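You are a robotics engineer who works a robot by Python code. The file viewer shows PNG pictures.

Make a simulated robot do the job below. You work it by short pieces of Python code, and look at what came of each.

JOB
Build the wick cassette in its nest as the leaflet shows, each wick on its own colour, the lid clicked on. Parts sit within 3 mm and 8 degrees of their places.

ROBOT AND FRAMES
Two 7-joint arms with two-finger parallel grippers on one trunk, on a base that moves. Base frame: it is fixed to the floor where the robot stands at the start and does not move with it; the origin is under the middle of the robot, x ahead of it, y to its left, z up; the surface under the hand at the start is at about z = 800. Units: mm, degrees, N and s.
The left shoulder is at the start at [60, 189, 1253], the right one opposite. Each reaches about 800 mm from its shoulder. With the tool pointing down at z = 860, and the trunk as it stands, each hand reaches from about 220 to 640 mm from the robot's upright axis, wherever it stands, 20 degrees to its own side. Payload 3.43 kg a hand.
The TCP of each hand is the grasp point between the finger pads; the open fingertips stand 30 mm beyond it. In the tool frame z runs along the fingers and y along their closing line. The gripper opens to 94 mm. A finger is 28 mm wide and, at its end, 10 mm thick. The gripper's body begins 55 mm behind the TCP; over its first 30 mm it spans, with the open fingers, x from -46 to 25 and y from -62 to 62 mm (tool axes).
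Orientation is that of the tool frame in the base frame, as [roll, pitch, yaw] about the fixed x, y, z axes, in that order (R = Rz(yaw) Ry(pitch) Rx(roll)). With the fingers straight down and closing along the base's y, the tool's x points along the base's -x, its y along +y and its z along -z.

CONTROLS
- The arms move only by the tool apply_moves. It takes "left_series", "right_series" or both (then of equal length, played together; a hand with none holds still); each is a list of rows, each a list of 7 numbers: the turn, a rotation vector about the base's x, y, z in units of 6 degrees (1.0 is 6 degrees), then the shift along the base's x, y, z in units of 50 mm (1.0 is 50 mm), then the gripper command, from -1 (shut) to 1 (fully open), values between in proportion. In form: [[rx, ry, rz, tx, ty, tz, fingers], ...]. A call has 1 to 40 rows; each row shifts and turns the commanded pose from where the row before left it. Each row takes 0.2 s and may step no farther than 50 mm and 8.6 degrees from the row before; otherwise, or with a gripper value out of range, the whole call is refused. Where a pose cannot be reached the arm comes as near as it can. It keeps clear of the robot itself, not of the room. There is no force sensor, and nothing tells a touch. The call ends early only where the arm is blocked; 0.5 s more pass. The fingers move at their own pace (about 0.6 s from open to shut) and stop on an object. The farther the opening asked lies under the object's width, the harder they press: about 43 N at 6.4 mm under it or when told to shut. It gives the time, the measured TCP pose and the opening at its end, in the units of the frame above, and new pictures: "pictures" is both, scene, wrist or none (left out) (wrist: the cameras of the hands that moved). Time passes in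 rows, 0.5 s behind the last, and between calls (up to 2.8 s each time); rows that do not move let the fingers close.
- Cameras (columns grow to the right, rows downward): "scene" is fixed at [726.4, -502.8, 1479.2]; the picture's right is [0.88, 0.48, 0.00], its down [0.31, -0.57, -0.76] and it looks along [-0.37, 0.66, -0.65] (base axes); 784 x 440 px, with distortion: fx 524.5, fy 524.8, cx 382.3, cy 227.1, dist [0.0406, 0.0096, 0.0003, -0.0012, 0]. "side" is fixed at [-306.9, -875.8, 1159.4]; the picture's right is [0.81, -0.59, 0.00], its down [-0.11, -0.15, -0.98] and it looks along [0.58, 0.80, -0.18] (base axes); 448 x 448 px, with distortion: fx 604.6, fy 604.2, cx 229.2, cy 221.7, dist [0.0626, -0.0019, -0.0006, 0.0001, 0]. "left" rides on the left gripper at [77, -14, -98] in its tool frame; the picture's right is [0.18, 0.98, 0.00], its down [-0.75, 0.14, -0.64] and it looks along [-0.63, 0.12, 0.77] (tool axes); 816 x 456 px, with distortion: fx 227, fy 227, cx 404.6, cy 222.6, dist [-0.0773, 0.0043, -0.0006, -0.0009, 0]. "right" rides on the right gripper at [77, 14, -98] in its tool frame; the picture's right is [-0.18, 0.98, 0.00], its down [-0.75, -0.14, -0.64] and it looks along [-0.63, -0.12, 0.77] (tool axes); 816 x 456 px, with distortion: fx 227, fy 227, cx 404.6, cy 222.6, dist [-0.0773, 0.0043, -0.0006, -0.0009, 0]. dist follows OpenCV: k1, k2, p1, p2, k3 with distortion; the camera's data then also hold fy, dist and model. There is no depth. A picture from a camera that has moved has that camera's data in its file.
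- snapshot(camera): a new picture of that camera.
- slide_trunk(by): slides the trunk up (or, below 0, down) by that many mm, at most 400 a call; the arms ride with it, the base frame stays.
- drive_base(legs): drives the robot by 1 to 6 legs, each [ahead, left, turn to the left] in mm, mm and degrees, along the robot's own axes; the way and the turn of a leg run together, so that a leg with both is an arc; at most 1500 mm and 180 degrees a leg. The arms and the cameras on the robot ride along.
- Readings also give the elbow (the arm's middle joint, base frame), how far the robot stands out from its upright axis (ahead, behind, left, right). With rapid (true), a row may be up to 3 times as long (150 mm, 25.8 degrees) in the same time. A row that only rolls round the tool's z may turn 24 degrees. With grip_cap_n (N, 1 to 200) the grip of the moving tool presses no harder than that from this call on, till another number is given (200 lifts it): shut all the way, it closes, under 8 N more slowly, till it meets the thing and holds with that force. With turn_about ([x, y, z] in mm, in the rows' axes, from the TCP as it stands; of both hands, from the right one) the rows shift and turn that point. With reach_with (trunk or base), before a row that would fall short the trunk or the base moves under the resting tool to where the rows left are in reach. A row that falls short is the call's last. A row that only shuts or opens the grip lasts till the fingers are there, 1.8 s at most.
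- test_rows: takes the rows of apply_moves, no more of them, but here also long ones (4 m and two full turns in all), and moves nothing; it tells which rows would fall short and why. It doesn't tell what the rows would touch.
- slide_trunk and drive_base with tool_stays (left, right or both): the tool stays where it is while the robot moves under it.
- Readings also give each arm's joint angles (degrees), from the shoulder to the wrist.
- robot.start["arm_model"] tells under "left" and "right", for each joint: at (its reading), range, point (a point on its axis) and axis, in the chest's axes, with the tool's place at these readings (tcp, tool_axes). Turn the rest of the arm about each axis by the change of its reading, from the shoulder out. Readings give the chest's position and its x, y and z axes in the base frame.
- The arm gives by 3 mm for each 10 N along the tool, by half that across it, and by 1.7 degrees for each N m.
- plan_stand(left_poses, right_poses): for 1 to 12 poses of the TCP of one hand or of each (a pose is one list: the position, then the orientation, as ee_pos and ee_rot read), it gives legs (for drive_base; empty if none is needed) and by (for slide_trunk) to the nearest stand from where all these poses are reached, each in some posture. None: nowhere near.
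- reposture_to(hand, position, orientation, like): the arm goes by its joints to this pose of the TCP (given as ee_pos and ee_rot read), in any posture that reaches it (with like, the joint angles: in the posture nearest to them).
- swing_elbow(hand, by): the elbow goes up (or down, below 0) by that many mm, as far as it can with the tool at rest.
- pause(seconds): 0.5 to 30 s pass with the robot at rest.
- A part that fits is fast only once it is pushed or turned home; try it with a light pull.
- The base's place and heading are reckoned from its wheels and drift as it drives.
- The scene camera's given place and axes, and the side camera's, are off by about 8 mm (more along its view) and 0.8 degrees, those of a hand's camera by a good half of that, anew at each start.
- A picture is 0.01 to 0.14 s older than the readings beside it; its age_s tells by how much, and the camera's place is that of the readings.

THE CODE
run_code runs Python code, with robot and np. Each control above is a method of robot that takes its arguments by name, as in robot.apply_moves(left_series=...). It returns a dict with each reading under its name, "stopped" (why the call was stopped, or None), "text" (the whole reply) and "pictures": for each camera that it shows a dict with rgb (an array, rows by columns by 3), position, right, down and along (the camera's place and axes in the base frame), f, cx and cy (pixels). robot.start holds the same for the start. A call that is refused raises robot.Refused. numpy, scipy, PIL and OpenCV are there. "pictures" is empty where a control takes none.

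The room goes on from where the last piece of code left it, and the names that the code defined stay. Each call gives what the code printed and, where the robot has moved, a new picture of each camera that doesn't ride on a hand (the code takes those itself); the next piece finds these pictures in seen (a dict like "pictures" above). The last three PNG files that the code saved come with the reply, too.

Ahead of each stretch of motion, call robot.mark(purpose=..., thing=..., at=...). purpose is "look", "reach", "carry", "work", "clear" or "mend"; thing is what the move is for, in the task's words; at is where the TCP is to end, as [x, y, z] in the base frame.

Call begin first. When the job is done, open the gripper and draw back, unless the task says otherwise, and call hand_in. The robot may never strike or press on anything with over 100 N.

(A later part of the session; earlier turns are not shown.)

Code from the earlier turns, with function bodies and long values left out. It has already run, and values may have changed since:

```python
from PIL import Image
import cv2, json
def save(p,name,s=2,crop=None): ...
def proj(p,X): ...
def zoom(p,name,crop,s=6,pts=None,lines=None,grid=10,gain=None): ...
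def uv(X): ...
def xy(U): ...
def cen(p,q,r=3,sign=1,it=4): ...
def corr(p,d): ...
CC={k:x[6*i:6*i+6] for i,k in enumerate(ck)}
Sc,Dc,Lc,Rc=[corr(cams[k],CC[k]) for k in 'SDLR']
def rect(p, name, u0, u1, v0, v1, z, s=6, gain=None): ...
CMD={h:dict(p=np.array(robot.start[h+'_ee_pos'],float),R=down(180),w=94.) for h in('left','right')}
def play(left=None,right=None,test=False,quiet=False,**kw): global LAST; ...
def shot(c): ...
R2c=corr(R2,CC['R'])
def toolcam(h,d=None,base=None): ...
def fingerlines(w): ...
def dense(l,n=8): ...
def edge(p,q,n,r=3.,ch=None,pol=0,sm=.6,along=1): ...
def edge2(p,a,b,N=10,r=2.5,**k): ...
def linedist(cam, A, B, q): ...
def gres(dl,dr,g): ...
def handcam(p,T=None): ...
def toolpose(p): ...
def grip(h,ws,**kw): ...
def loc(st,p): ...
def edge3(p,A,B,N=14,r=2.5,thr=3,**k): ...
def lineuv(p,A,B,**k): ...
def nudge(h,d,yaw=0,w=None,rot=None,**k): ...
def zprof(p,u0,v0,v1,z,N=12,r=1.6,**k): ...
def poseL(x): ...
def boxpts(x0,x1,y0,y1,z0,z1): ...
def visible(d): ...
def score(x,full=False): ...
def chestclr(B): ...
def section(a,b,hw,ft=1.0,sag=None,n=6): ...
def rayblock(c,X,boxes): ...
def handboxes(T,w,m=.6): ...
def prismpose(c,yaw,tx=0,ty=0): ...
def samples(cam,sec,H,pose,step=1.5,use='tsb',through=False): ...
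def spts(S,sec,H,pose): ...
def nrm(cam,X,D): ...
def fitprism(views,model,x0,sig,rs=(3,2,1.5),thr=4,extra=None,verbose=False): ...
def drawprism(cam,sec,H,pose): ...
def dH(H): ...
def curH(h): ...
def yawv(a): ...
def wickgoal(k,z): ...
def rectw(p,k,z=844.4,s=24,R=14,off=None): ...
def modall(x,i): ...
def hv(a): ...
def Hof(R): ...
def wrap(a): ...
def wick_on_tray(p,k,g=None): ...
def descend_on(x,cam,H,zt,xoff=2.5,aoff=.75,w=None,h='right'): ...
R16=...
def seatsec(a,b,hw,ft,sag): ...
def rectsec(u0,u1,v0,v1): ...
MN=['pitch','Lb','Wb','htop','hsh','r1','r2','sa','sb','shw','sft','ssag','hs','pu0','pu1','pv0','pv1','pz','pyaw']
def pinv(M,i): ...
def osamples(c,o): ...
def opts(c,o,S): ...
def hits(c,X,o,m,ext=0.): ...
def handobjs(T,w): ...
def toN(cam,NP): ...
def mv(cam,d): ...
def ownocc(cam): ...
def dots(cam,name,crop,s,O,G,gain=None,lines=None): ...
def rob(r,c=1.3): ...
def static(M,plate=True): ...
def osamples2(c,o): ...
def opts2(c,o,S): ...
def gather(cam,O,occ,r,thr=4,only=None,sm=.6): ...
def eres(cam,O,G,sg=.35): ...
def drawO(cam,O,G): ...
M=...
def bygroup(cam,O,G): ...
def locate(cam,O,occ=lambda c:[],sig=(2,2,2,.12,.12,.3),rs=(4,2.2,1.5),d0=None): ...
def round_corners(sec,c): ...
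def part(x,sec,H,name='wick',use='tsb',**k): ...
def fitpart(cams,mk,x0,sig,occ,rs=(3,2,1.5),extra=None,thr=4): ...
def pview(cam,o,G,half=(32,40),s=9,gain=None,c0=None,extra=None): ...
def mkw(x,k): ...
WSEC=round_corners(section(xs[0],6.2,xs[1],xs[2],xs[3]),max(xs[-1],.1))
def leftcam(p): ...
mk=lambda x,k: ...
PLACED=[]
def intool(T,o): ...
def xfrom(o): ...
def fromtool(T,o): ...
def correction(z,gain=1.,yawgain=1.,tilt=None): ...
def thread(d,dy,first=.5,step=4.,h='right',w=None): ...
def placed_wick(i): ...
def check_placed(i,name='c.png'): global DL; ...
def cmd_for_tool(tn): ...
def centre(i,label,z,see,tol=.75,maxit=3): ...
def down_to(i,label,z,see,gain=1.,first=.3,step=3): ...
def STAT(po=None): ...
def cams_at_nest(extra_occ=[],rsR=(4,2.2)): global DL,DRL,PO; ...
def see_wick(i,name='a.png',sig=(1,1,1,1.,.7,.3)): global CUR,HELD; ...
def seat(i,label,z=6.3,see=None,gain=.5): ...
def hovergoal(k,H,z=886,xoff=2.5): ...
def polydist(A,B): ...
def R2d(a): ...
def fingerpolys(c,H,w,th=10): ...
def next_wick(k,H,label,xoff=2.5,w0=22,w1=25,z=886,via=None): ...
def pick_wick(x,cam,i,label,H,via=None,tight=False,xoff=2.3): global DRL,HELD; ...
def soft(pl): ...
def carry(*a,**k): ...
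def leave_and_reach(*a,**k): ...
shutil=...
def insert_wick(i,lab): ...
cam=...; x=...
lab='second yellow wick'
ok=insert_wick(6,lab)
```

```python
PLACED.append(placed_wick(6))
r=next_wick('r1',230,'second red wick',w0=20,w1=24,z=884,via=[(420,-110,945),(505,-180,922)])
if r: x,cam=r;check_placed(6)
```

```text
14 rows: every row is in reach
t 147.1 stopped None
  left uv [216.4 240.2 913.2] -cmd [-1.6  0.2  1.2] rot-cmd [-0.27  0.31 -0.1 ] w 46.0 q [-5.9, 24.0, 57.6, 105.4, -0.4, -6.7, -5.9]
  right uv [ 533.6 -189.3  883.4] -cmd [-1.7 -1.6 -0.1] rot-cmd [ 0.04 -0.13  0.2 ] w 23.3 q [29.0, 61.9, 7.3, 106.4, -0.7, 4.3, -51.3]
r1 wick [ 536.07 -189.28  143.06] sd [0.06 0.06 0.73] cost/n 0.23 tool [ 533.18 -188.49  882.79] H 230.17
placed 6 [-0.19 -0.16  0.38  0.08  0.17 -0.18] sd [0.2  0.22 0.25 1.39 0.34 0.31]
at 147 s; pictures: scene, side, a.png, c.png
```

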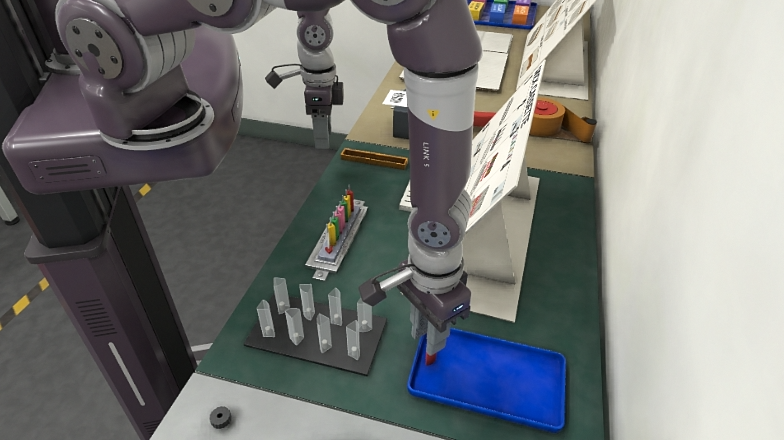

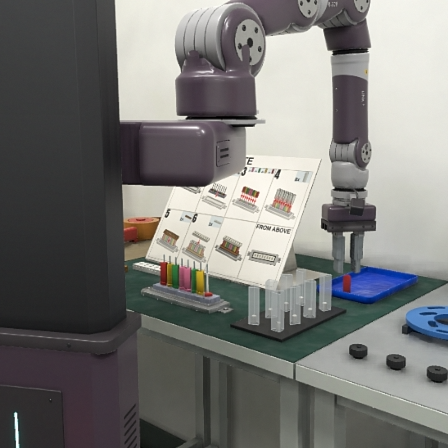

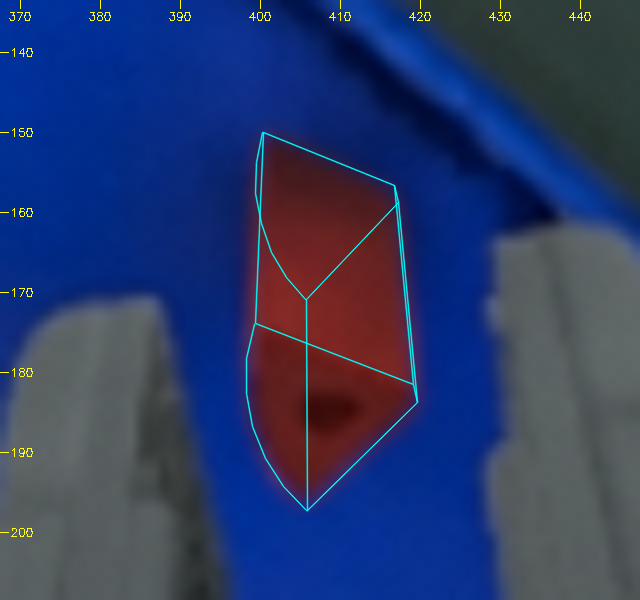

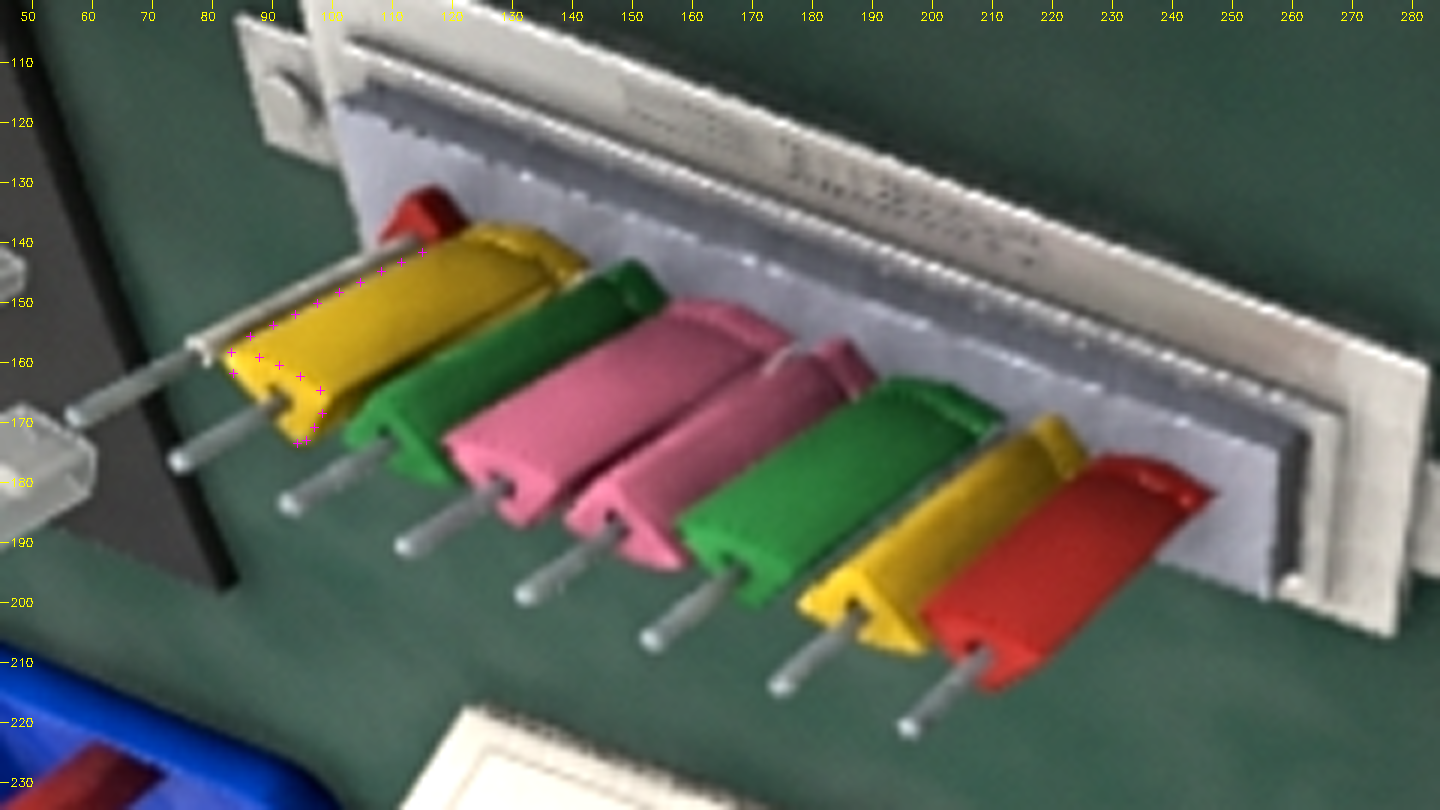

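```python
lab='second red wick'
ok=pick_wick(x,cam,7,lab,x[2]+90,via=[(520,-187,925),(430,-115,958)])
print(ok)
if ok: xw=see_wick(7,sig=(1.5,1.5,1.5,1.3,.7,.3))
```

```text
delta [  0.91  -2.17 -24.39] yaw 2.89
width 13.3
14 rows: every row is in reach
t 153.3 stopped None
  left uv [215.7 241.5 911.9] -cmd [-2.3  1.5 -0.1] rot-cmd [-0.18  0.13  0.  ] w 46.0 q [-5.9, 24.0, 57.5, 105.3, -0.4, -6.7, -5.9]
  right uv [315.9 -19.7 937.9] -cmd [-2.6 -0.8 -0.3] rot-cmd [-0.02  0.1   0.15] w 13.3 q [-21.1, 40.9, 25.1, 132.6, -0.1, -18.7, -41.2]
True
 R [ 0.11  3.28 -0.56 -0.02  0.02 -0.19] {'base': 0.46, 'plate': 0.13, 'seat': 0.14, 'shank': 0.14}
 L [-0.2   3.44  2.47 -0.08  0.   -0.29] {'base': 0.55, 'plate': 0.13, 'seat': 0.12, 'pin': 0.17} PO [ 0.02  0.01 -0.05]
 wick off u,v [0.51 0.52] z 63.35 yaw -0.07 tilt [0.31 0.06] 
  in tool [-3.38 -1.1  54.29] tool [ -0.69 -62.61 117.63] tool-cmd [-2.14  2.59 -1.06]
at 153 s; pictures: scene, side, a.png
```

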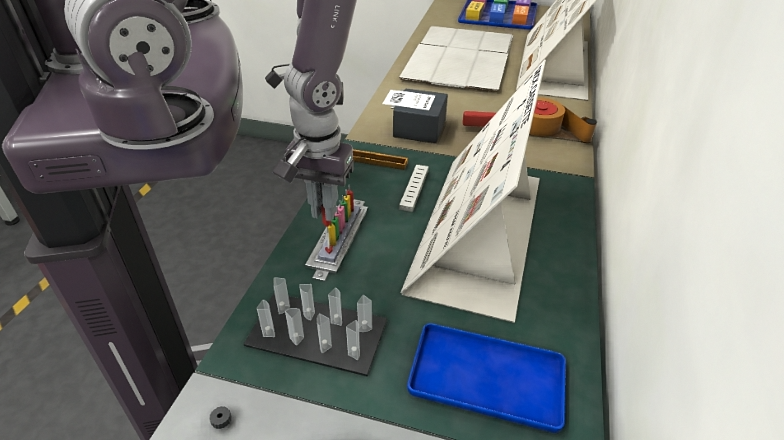

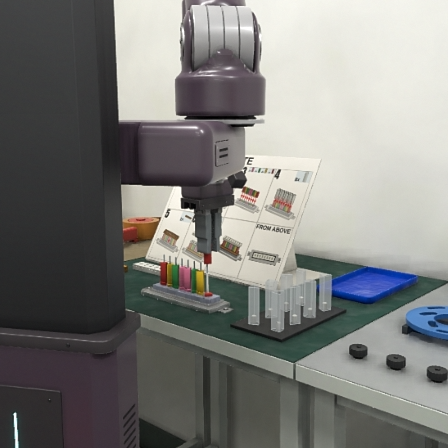

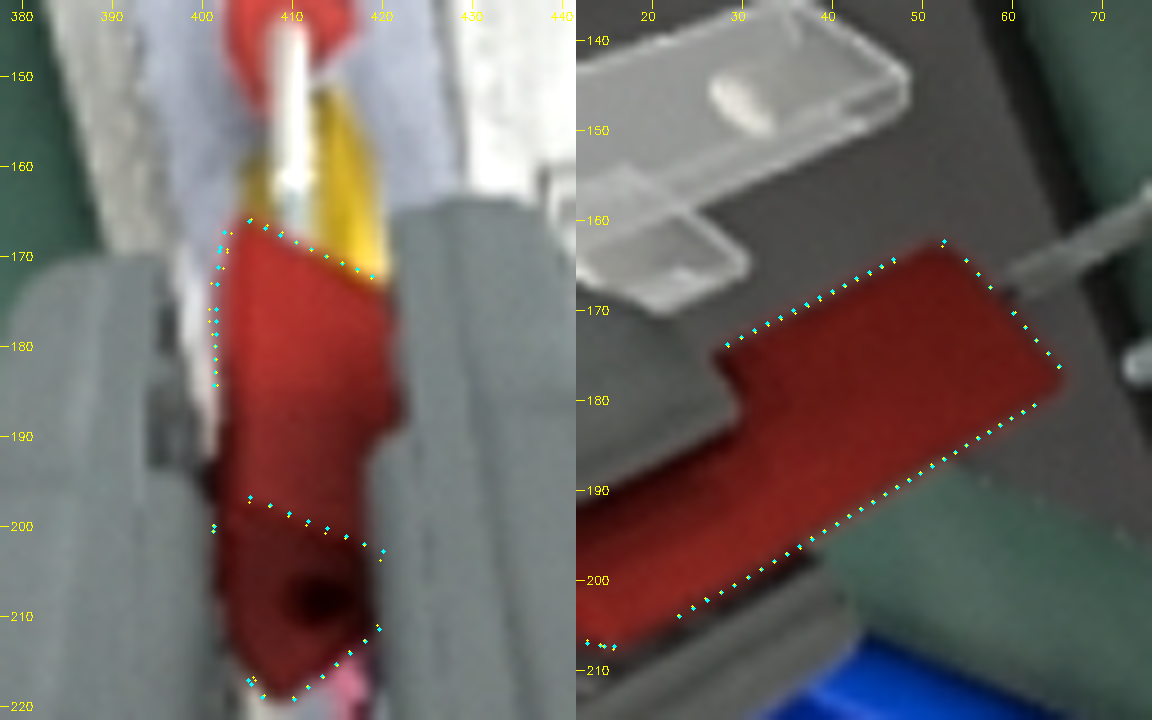

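```python
R9=shot('right');L9=shot('left')
ok=insert_wick(7,lab);print(ok)
```

```text
down [ -0.44  -0.44 -14.35]
 R [-0.57  3.1   0.09 -0.01 -0.   -0.19] {'base': 0.39, 'plate': 0.12, 'seat': 0.09, 'shank': 0.13}
 L [-0.24  3.45  2.43 -0.06  0.01 -0.26] {'base': 0.57, 'plate': 0.11, 'seat': 0.12, 'pin': 0.09} PO [-0.06  0.03 -0.07]
 wick off u,v [ 0.46 -0.06] z 48.84 yaw -0.50 tilt [0.56 0.09] 
  in tool [-3.55 -1.03 54.26] tool [ -0.72 -63.35 103.1 ] tool-cmd [-1.73  2.29 -1.25]
  z err -0.16 slip [-0.17  0.07 -0.03]
seat [ -0.23   0.03 -42.24]
 R [ 0.18  3.09  0.06 -0.    0.   -0.2 ] {'base': 0.57, 'plate': 0.15, 'seat': 0.07}
 L [-0.14  3.31  2.31 -0.07  0.   -0.23] {'base': 0.84, 'plate': 0.12, 'seat': 0.16, 'pin': 0.14} PO [-0.05  0.02 -0.06]
 wick off u,v [0.66 0.56] z 6.37 yaw -0.09 tilt [-0.04  0.16] 
  in tool [-4.13 -1.07 55.43] tool [ -0.63 -63.29  61.8 ] tool-cmd [-1.41  2.32 -0.3 ]
True
at 157 s; pictures: scene, side, a.png
```

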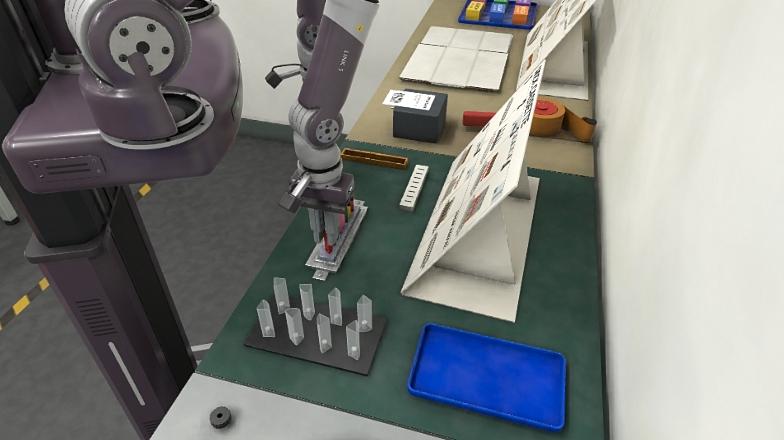

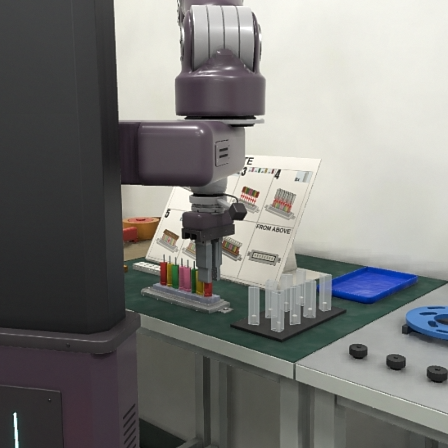

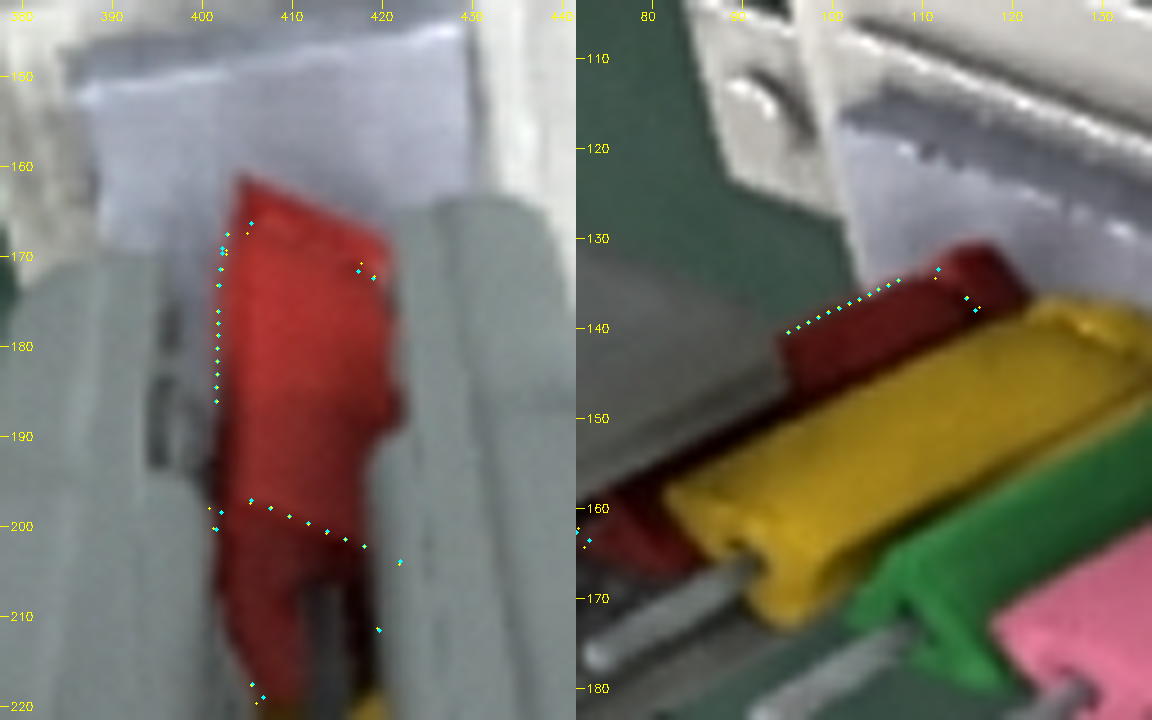

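```python
S1=corr(shot('scene'),CC['S']);D1=corr(shot('side'),CC['D'])
zoom(S1,'a.png',(235,265,400,385),8,gain=(0,1.3));zoom(D1,'b.png',(225,255,355,345),10,gain=(0,1.2))
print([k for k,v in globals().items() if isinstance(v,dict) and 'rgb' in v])
for k in ['R0','R1','R2','R3','R4','R5','R6','R7','R8','R9','L0','L9']:
    if k in globals():
        p=globals()[k];print(k,p.get('t'),uv(p['position']),proj(p,xy([[286,-150,868],[428,-201,868]])).round())
```

```text
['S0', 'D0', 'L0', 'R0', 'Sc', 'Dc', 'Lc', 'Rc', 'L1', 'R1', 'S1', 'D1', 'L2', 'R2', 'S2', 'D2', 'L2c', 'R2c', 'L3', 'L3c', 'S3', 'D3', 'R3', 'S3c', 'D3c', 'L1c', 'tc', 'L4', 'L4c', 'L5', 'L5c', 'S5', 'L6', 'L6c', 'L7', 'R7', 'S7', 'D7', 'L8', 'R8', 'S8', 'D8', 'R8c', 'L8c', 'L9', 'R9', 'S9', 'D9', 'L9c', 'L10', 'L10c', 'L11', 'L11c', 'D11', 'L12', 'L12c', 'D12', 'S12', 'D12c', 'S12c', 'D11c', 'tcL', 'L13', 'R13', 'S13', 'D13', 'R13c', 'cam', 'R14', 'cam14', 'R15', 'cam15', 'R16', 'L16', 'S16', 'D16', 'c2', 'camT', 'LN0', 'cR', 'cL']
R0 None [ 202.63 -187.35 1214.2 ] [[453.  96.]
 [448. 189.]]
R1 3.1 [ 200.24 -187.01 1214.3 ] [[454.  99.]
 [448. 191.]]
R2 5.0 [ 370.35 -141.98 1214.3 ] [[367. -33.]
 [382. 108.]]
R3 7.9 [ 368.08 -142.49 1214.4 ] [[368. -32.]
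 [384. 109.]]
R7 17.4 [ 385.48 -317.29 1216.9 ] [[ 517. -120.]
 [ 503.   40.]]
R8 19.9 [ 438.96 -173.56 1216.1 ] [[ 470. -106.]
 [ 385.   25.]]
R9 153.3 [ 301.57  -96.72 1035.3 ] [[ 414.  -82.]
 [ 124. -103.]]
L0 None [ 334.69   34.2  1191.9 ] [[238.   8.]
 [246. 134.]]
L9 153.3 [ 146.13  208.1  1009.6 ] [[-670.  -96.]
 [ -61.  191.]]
at 157 s; pictures: a.png, b.png
```

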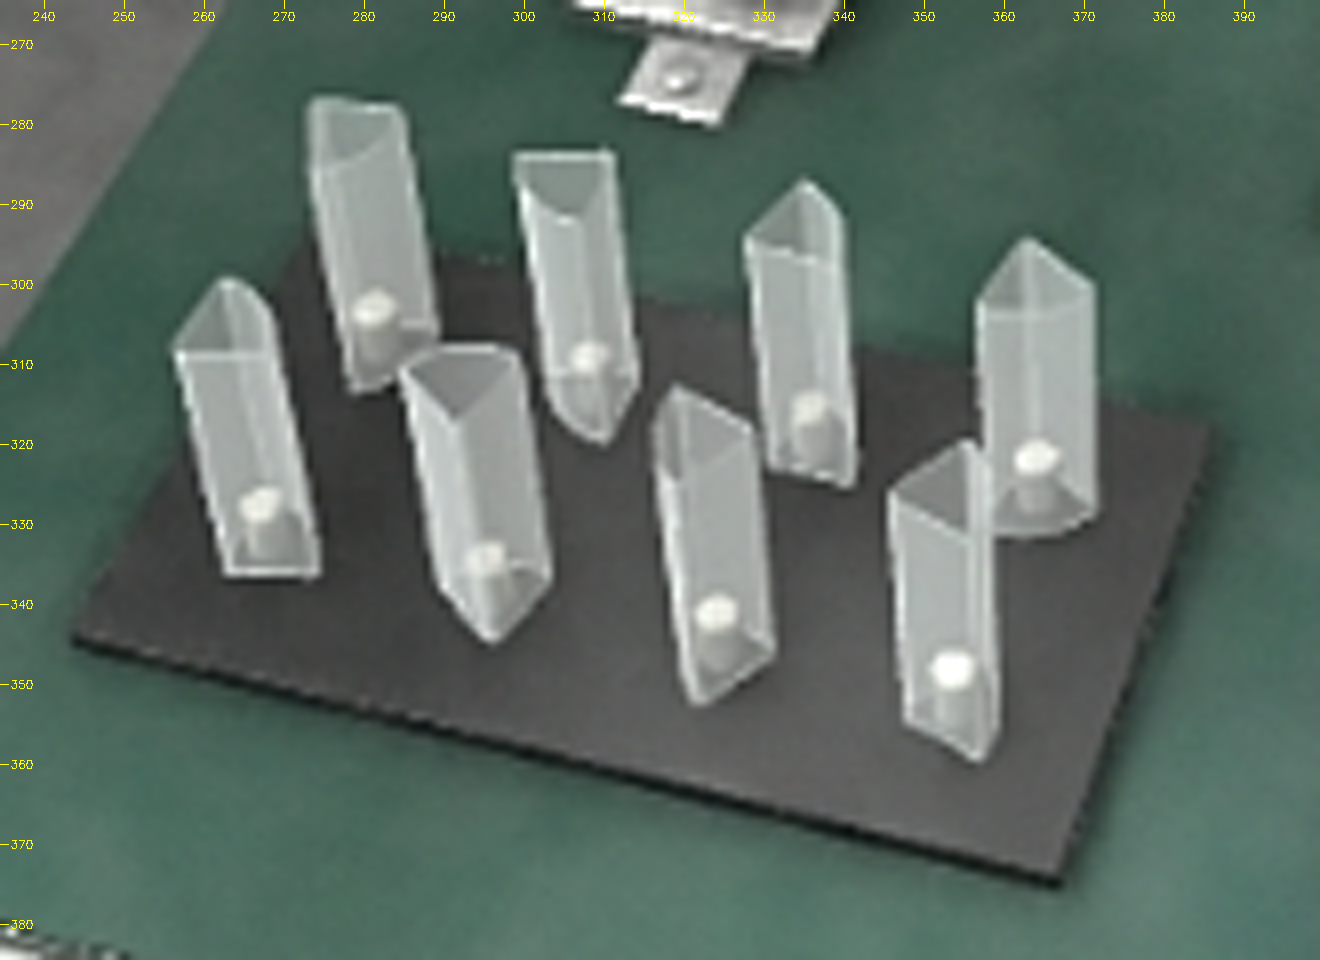

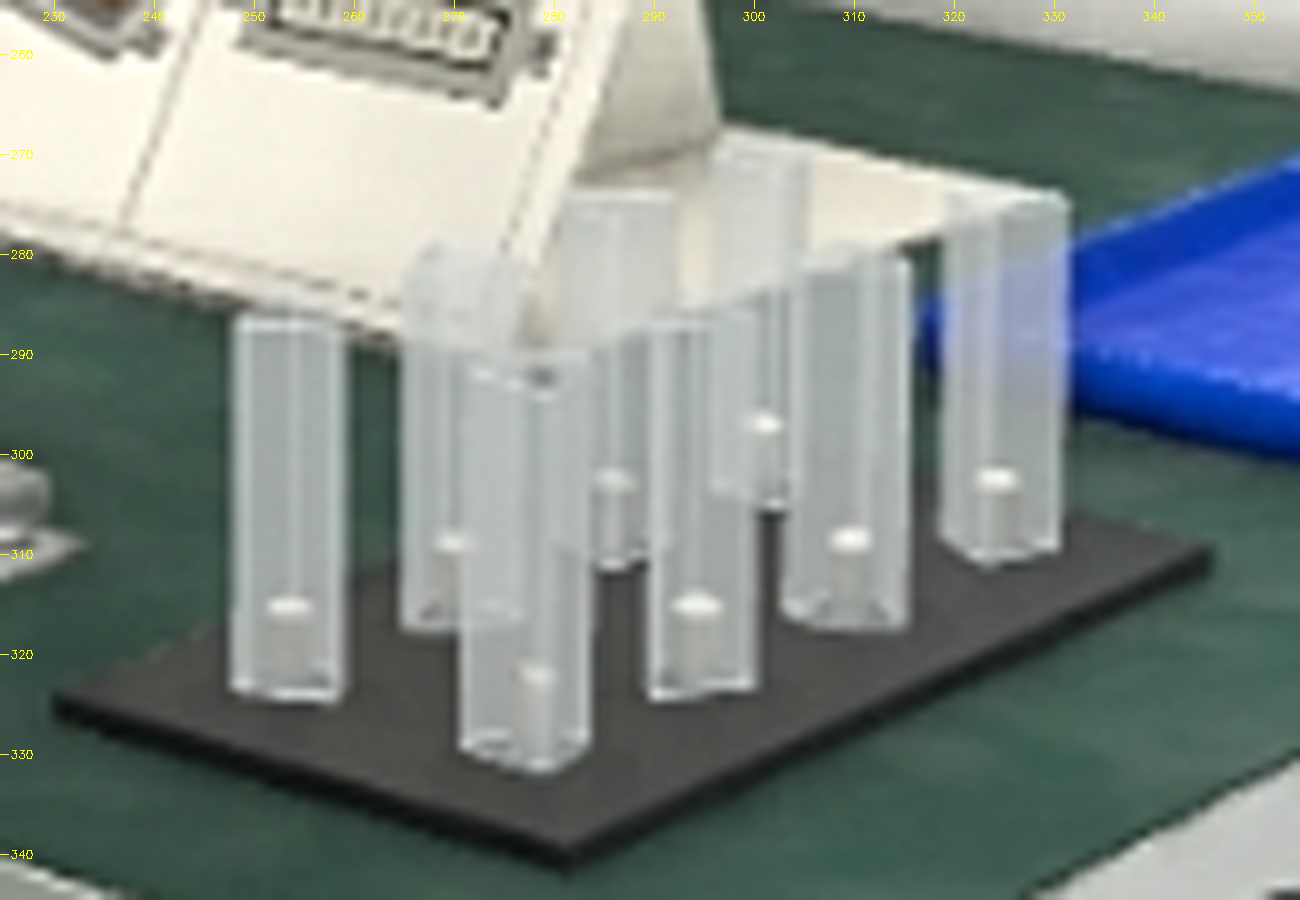

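```python
ims=[rect(p,None,265,450,-225,-125,867,s=4,gain=(0,1.3)) for p in (S1,Rc,Lc)]
Image.fromarray(np.hstack(ims)).save('a.png')
# leaflet views
def leaf(p,v0,v1,s=4):
    vv,tt=np.meshgrid(np.arange(v1,v0,-1/s),np.arange(305,0,-1/s));L=np.hypot(617-464,1064-800)
    X=np.stack([464+tt*(617-464)/L,vv,800+tt*264/L],-1);q=proj(p,xy(X.reshape(-1,3))).reshape(*vv.shape,2).astype(np.float32)
    return cv2.remap(p['rgb'],q[...,0],q[...,1],cv2.INTER_CUBIC)
for k in ['L0','L1','L2','L3','L4','L5','L6','L7','L8','L10','L11','L12','L13','R13','R14','R15','R16','L16']:
    p=globals()[k];print(k,p.get('t'),uv(p['position']).round(),np.round(uv(p['along']),2),proj(p,xy([[480,300,830],[540,150,930],[480,0,830]])).round().tolist())
```

```text
L0 None [ 335.   34. 1192.] [ 0.64 -0.02 -0.77] [[565.0, 147.0], [489.0, 213.0], [387.0, 150.0]]
L1 3.1 [ 530.  212. 1225.] [ 0.12 -0.63 -0.77] [[377.0, -45.0], [403.0, 105.0], [359.0, 170.0]]
L2 5.0 [ 699.  257. 1224.] [ 0.12 -0.63 -0.77] [[245.0, -21.0], [267.0, 120.0], [274.0, 178.0]]
L3 7.9 [ 718.  249. 1016.] [ 0.13 -0.63 -0.77] [[-76.0, -191.0], [74.0, 210.0], [185.0, 247.0]]
L4 9.6 [ 727.  334. 1008.] [ 0.12 -0.63 -0.77] [[79.0, 61.0], [130.0, 301.0], [203.0, 290.0]]
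L5 11.3 [728. 333. 931.] [ 0.12 -0.63 -0.76] [[-247.0, 26.0], [48.0, 402.0], [169.0, 339.0]]
L6 13.3 [728. 332. 932.] [ 0.12 -0.63 -0.77] [[-226.0, 27.0], [48.0, 399.0], [169.0, 337.0]]
L7 17.4 [ 605.  200. 1218.] [-0.07 -0.64 -0.77] [[293.0, -30.0], [354.0, 103.0], [352.0, 179.0]]
L8 19.9 [ 273.  366. 1217.] [ 0.35 -0.54 -0.77] [[481.0, 157.0], [461.0, 258.0], [394.0, 253.0]]
L10 24.3 [304. 126. 949.] [ 0.11 -0.63 -0.77] [[264678699529.0, -240517525051.0], [55567.0, 339.0], [576.0, 271.0]]
L11 25.3 [304. 123. 940.] [ 0.11 -0.63 -0.77] [[-55308548.0, 49464196.0], [410185.0, 6593.0], [582.0, 276.0]]
L12 26.3 [305. 123. 939.] [ 0.11 -0.63 -0.77] [[-35464927.0, 31545944.0], [502665.0, 10308.0], [582.0, 277.0]]
L13 30.4 [ 146.  206. 1010.] [ 0.57  0.28 -0.77] [[366.0, 316.0], [235.0, 378.0], [158.0, 259.0]]
R13 30.4 [ 557. -154.  987.] [ 0.51 -0.39 -0.77] [[-799.0, 1609.0], [-34.0, 582.0], [47660.0, -139244.0]]
R14 31.6 [ 559. -151.  957.] [ 0.5  -0.4  -0.77] [[-45.0, 724.0], [86.0, 465.0], [-15113084308.0, 43573015603.0]]
R15 32.8 [ 557. -150.  957.] [ 0.5  -0.4  -0.77] [[-50.0, 733.0], [84.0, 466.0], [-1503869603755.0, 4343582251810.0]]
R16 37.9 [ 305.   31. 1044.] [ 0.12  0.63 -0.77] [[329.0, 281.0], [179.0, 279.0], [190.0, 62.0]]
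L16 37.9 [ 147.  208. 1010.] [ 0.58  0.27 -0.77] [[366.0, 315.0], [235.0, 376.0], [158.0, 257.0]]
at 157 s; pictures: a.png
```

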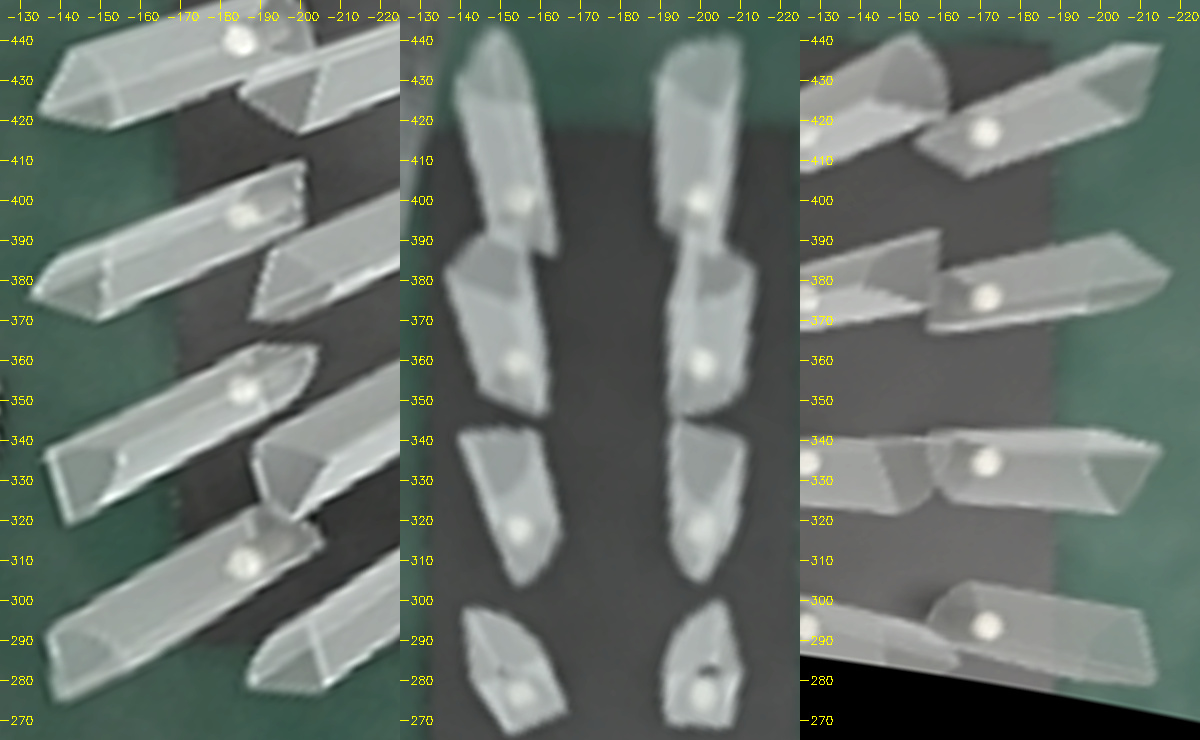

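```python
pL=shot('left');pR=shot('right')
save(pL,'b.png') if False else Image.fromarray(cv2.resize(pL['rgb'],None,fx=1.7,fy=1.7,interpolation=cv2.INTER_CUBIC)).save('b.png')
Image.fromarray(leaf(Lc,-70,365,3.5)).save('a.png')
Image.fromarray(leaf(R16,-70,365,3.5)).save('c.png')
```

```text
at 157 s; pictures: b.png, a.png, c.png
```

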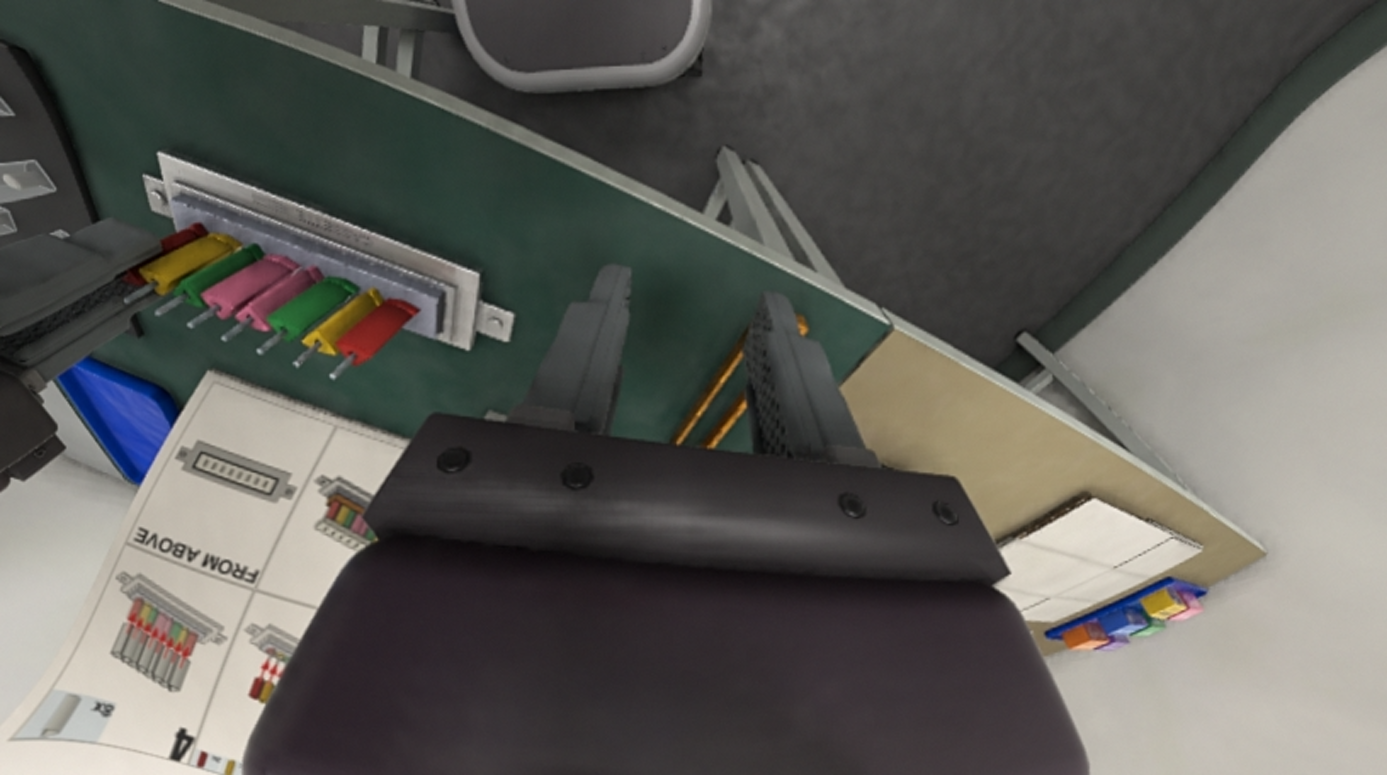

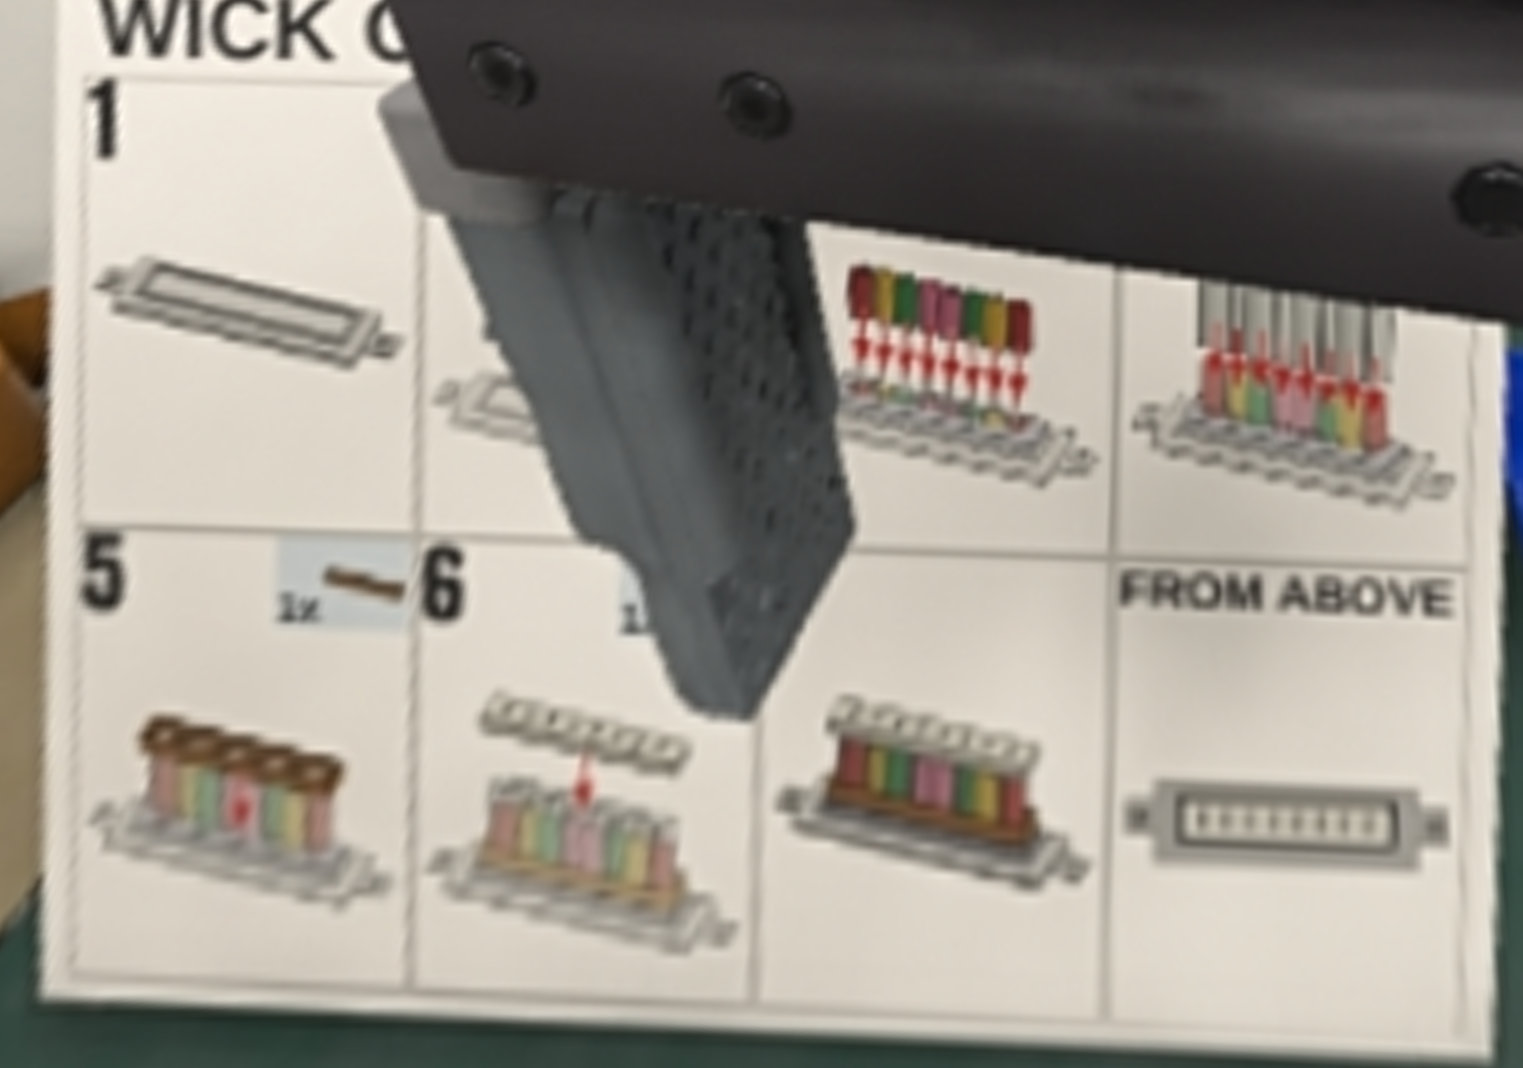

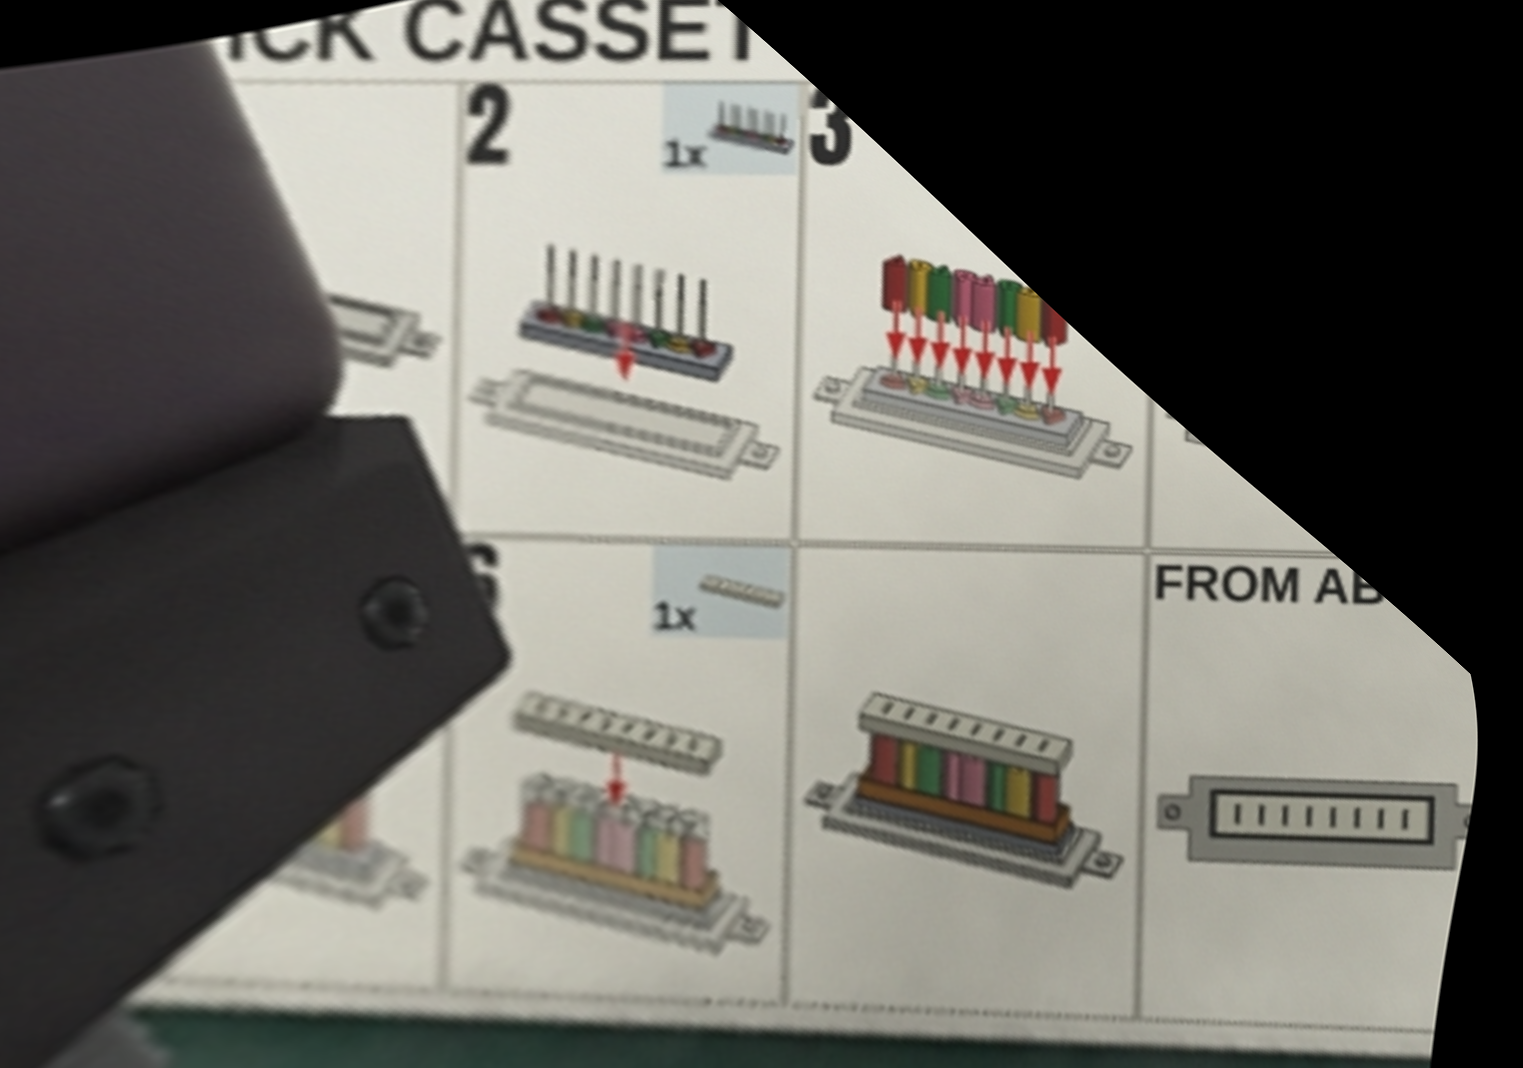

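```python
PEG={'%s%d'%(r,j):np.array([u,v]) for r,v in(('a',-149.7),('b',-201.4)) for j,u in enumerate((286.3,333.3,380.3,427.6))}
def silh(cam,sec,H,pose):
    T=np.c_[sec,np.zeros(len(sec))];P=np.vstack([T,T-[0,0,H]])@pose[1].T+pose[0];q=proj(cam,P).astype(np.float32);return cv2.convexHull(q)[:,0]
def cover(polys,crop,ss=6):
    m=np.zeros(((crop[3]-crop[1])*ss,(crop[2]-crop[0])*ss),np.uint8)
    for p in polys: cv2.fillConvexPoly(m,np.round(((p-crop[:2]+.5)*ss-.5)*16).astype(np.int32),255,shift=4)
    return cv2.resize(m.astype(np.float32)/255,None,fx=1/ss,fy=1/ss,interpolation=cv2.INTER_AREA)
VW=[S1,Rc,Lc,R2c];CR=[]
for p in VW:
    q=proj(p,xy([[u,v,z] for u in(270,445) for v in(-135,-216) for z in(803,868)]));CR.append(np.r_[np.maximum(q.min(0)-2,0),q.max(0)+3].astype(int))
print(CR)
ims=[]
for p,c in zip(VW,CR): ims.append(zoom(p,None,c,6))
hh=max(i.shape[0] for i in ims[1:]);Image.fromarray(np.hstack([np.pad(i,((0,hh-i.shape[0]),(0,0),(0,0))) for i in ims[1:]])).save('a.png')
print(np.round(WSEC,2),dict(zip(MN,np.round(M,2))))
```

```text
[array([246, 271, 380, 368]), array([405,  69, 493, 201]), array([181,   0, 310, 143]), array([309,   0, 437, 123])]
[[ 7.64  0.91]
 [-3.64  9.21]
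 [-3.76  9.17]
 [-5.08  6.34]
 [-5.92  3.22]
 [-6.2   0.  ]
 [-5.92 -3.22]
 [-5.08 -6.34]
 [-3.76 -9.17]
 [-3.64 -9.21]
 [ 7.64 -0.91]] {'pitch': np.float64(17.06), 'Lb': np.float64(77.96), 'Wb': np.float64(15.35), 'htop': np.float64(61.39), 'hsh': np.float64(42.99), 'r1': np.float64(1.51), 'r2': np.float64(1.98), 'sa': np.float64(7.23), 'sb': np.float64(6.37), 'shw': np.float64(9.34), 'sft': np.float64(1.16), 'ssag': np.float64(2.49), 'hs': np.float64(5.59), 'pu0': np.float64(-33.83), 'pu1': np.float64(26.23), 'pv0': np.float64(-94.43), 'pv1': np.float64(95.31), 'pz': np.float64(-12.7), 'pyaw': np.float64(0.12)}
at 157 s; pictures: none, as the robot has not moved
```

```python
def slsec(a,b,hw,ft,sag): return section(a,b,hw,ft,sag)
SS0=[9.6,7.6,11.2,1.2,3.4];SH=62;ZR=803.5
def slv(x,ss=SS0,H=SH,zr=ZR): return (slsec(*ss),H,prismpose(xy([x[0],x[1],zr+H]),x[2]+12.8))
MK=[]
for p,c in zip(VW,CR):
    im=p['rgb'][c[1]:c[3],c[0]:c[2]].astype(float);r=im[...,0];print(np.percentile(r,[10,30,50,70,90]))
    MK.append(r)
LV=[(62,155),(62,130),(75,130),(62,130)]
MKn=[np.clip((m-a-15)/(b-a-35),0,1) for m,(a,b) in zip(MK,LV)]
Image.fromarray(np.hstack([np.pad(cv2.resize((m*255).astype(np.uint8),None,fx=3,fy=3),((0,(143-m.shape[0])*3),(0,0))) for m in MKn])).save('a.png')
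SL={k:np.r_[v,0.] for k,v in PEG.items()}
def costall(SL,sh,ss=SS0,H=SH,views=(0,1,2,3)):
    t=0
    for j in views:
        cv=cover([silh(VW[j],*slv(x,ss,H))+sh[j] for x in SL.values()],CR[j]);t+=((cv-MKn[j])**2).sum()
    return t
sh=np.zeros((4,2))
for j,p in enumerate(VW):
    e=[cen(p,q,2.2,1)-q for q in proj(p,xy([[*v,820] for v in PEG.values()])) if 3<q[1]];sh[j]=np.median(e,0);print(j,np.round(e,1).tolist())
for it in range(2):
    for k in SL:
        ys=np.arange(0,360,6);c=[costall({**SL,k:np.r_[SL[k][:2],y]},sh) for y in ys];c=np.array(c);SL[k][2]=ys[c.argmin()]
        if it: 
            lm=[(int(ys[i]),round(c[i]-c.min(),1)) for i in range(60) if c[i]<c[i-1] and c[i]<=c[(i+1)%60]];print(k,SL[k],lm)
```

```text
[ 45.  51.  58.  80. 134.]
[ 47.  51.  55.  59. 128.]
[ 58.  68.  76. 111. 154.]
[ 39.  46.  50.  55. 117.]
0 [[-0.3, 0.6], [-0.4, 0.2], [0.1, 0.3], [-0.2, -0.2], [-0.1, 0.6], [-0.5, 0.5], [-0.1, -0.0], [0.1, -0.2]]
1 [[0.0, 0.2], [0.4, -0.0], [0.4, 0.2], [-0.5, -0.1], [-0.0, 0.1], [-0.0, 0.2], [0.0, 0.1], [0.1, -0.5]]
2 [[0.0, -0.1], [-0.0, -0.0], [-0.4, -0.9], [-0.3, -0.7], [-0.2, 0.2], [0.0, 0.0], [-0.0, 0.1], [0.2, 0.2]]
3 [[-1.1, -0.0], [-0.0, 0.7], [-0.5, 0.7], [-1.1, 1.0], [-1.5, 0.8], [-0.4, 0.5]]
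a0 [ 286.3 -149.7  150. ] [(24, np.float64(48.7)), (54, np.float64(75.3)), (150, np.float64(0.0)), (270, np.float64(21.6))]
a1 [ 333.3 -149.7   54. ] [(54, np.float64(0.0)), (174, np.float64(82.5)), (300, np.float64(86.1))]
a2 [ 380.3 -149.7  222. ] [(96, np.float64(102.9)), (120, np.float64(122.4)), (222, np.float64(0.0)), (312, np.float64(158.6)), (348, np.float64(42.3))]
a3 [ 427.6 -149.7  114. ] [(66, np.float64(206.0)), (114, np.float64(0.0)), (234, np.float64(64.3)), (276, np.float64(123.4)), (312, np.float64(166.9)), (342, np.float64(91.7))]
b0 [ 286.3 -201.4  234. ] [(6, np.float64(92.3)), (102, np.float64(75.8)), (234, np.float64(0.0)), (330, np.float64(153.5))]
b1 [ 333.3 -201.4  288. ] [(66, np.float64(112.3)), (168, np.float64(125.2)), (288, np.float64(0.0))]
b2 [ 380.3 -201.4   18. ] [(18, np.float64(0.0)), (150, np.float64(14.1)), (252, np.float64(41.9))]
b3 [ 427.6 -201.4  204. ] [(54, np.float64(73.8)), (90, np.float64(105.9)), (126, np.float64(183.4)), (204, np.float64(0.0)), (282, np.float64(157.3)), (312, np.float64(95.9)), (348, np.float64(70.9))]
at 157 s; pictures: a.png
```

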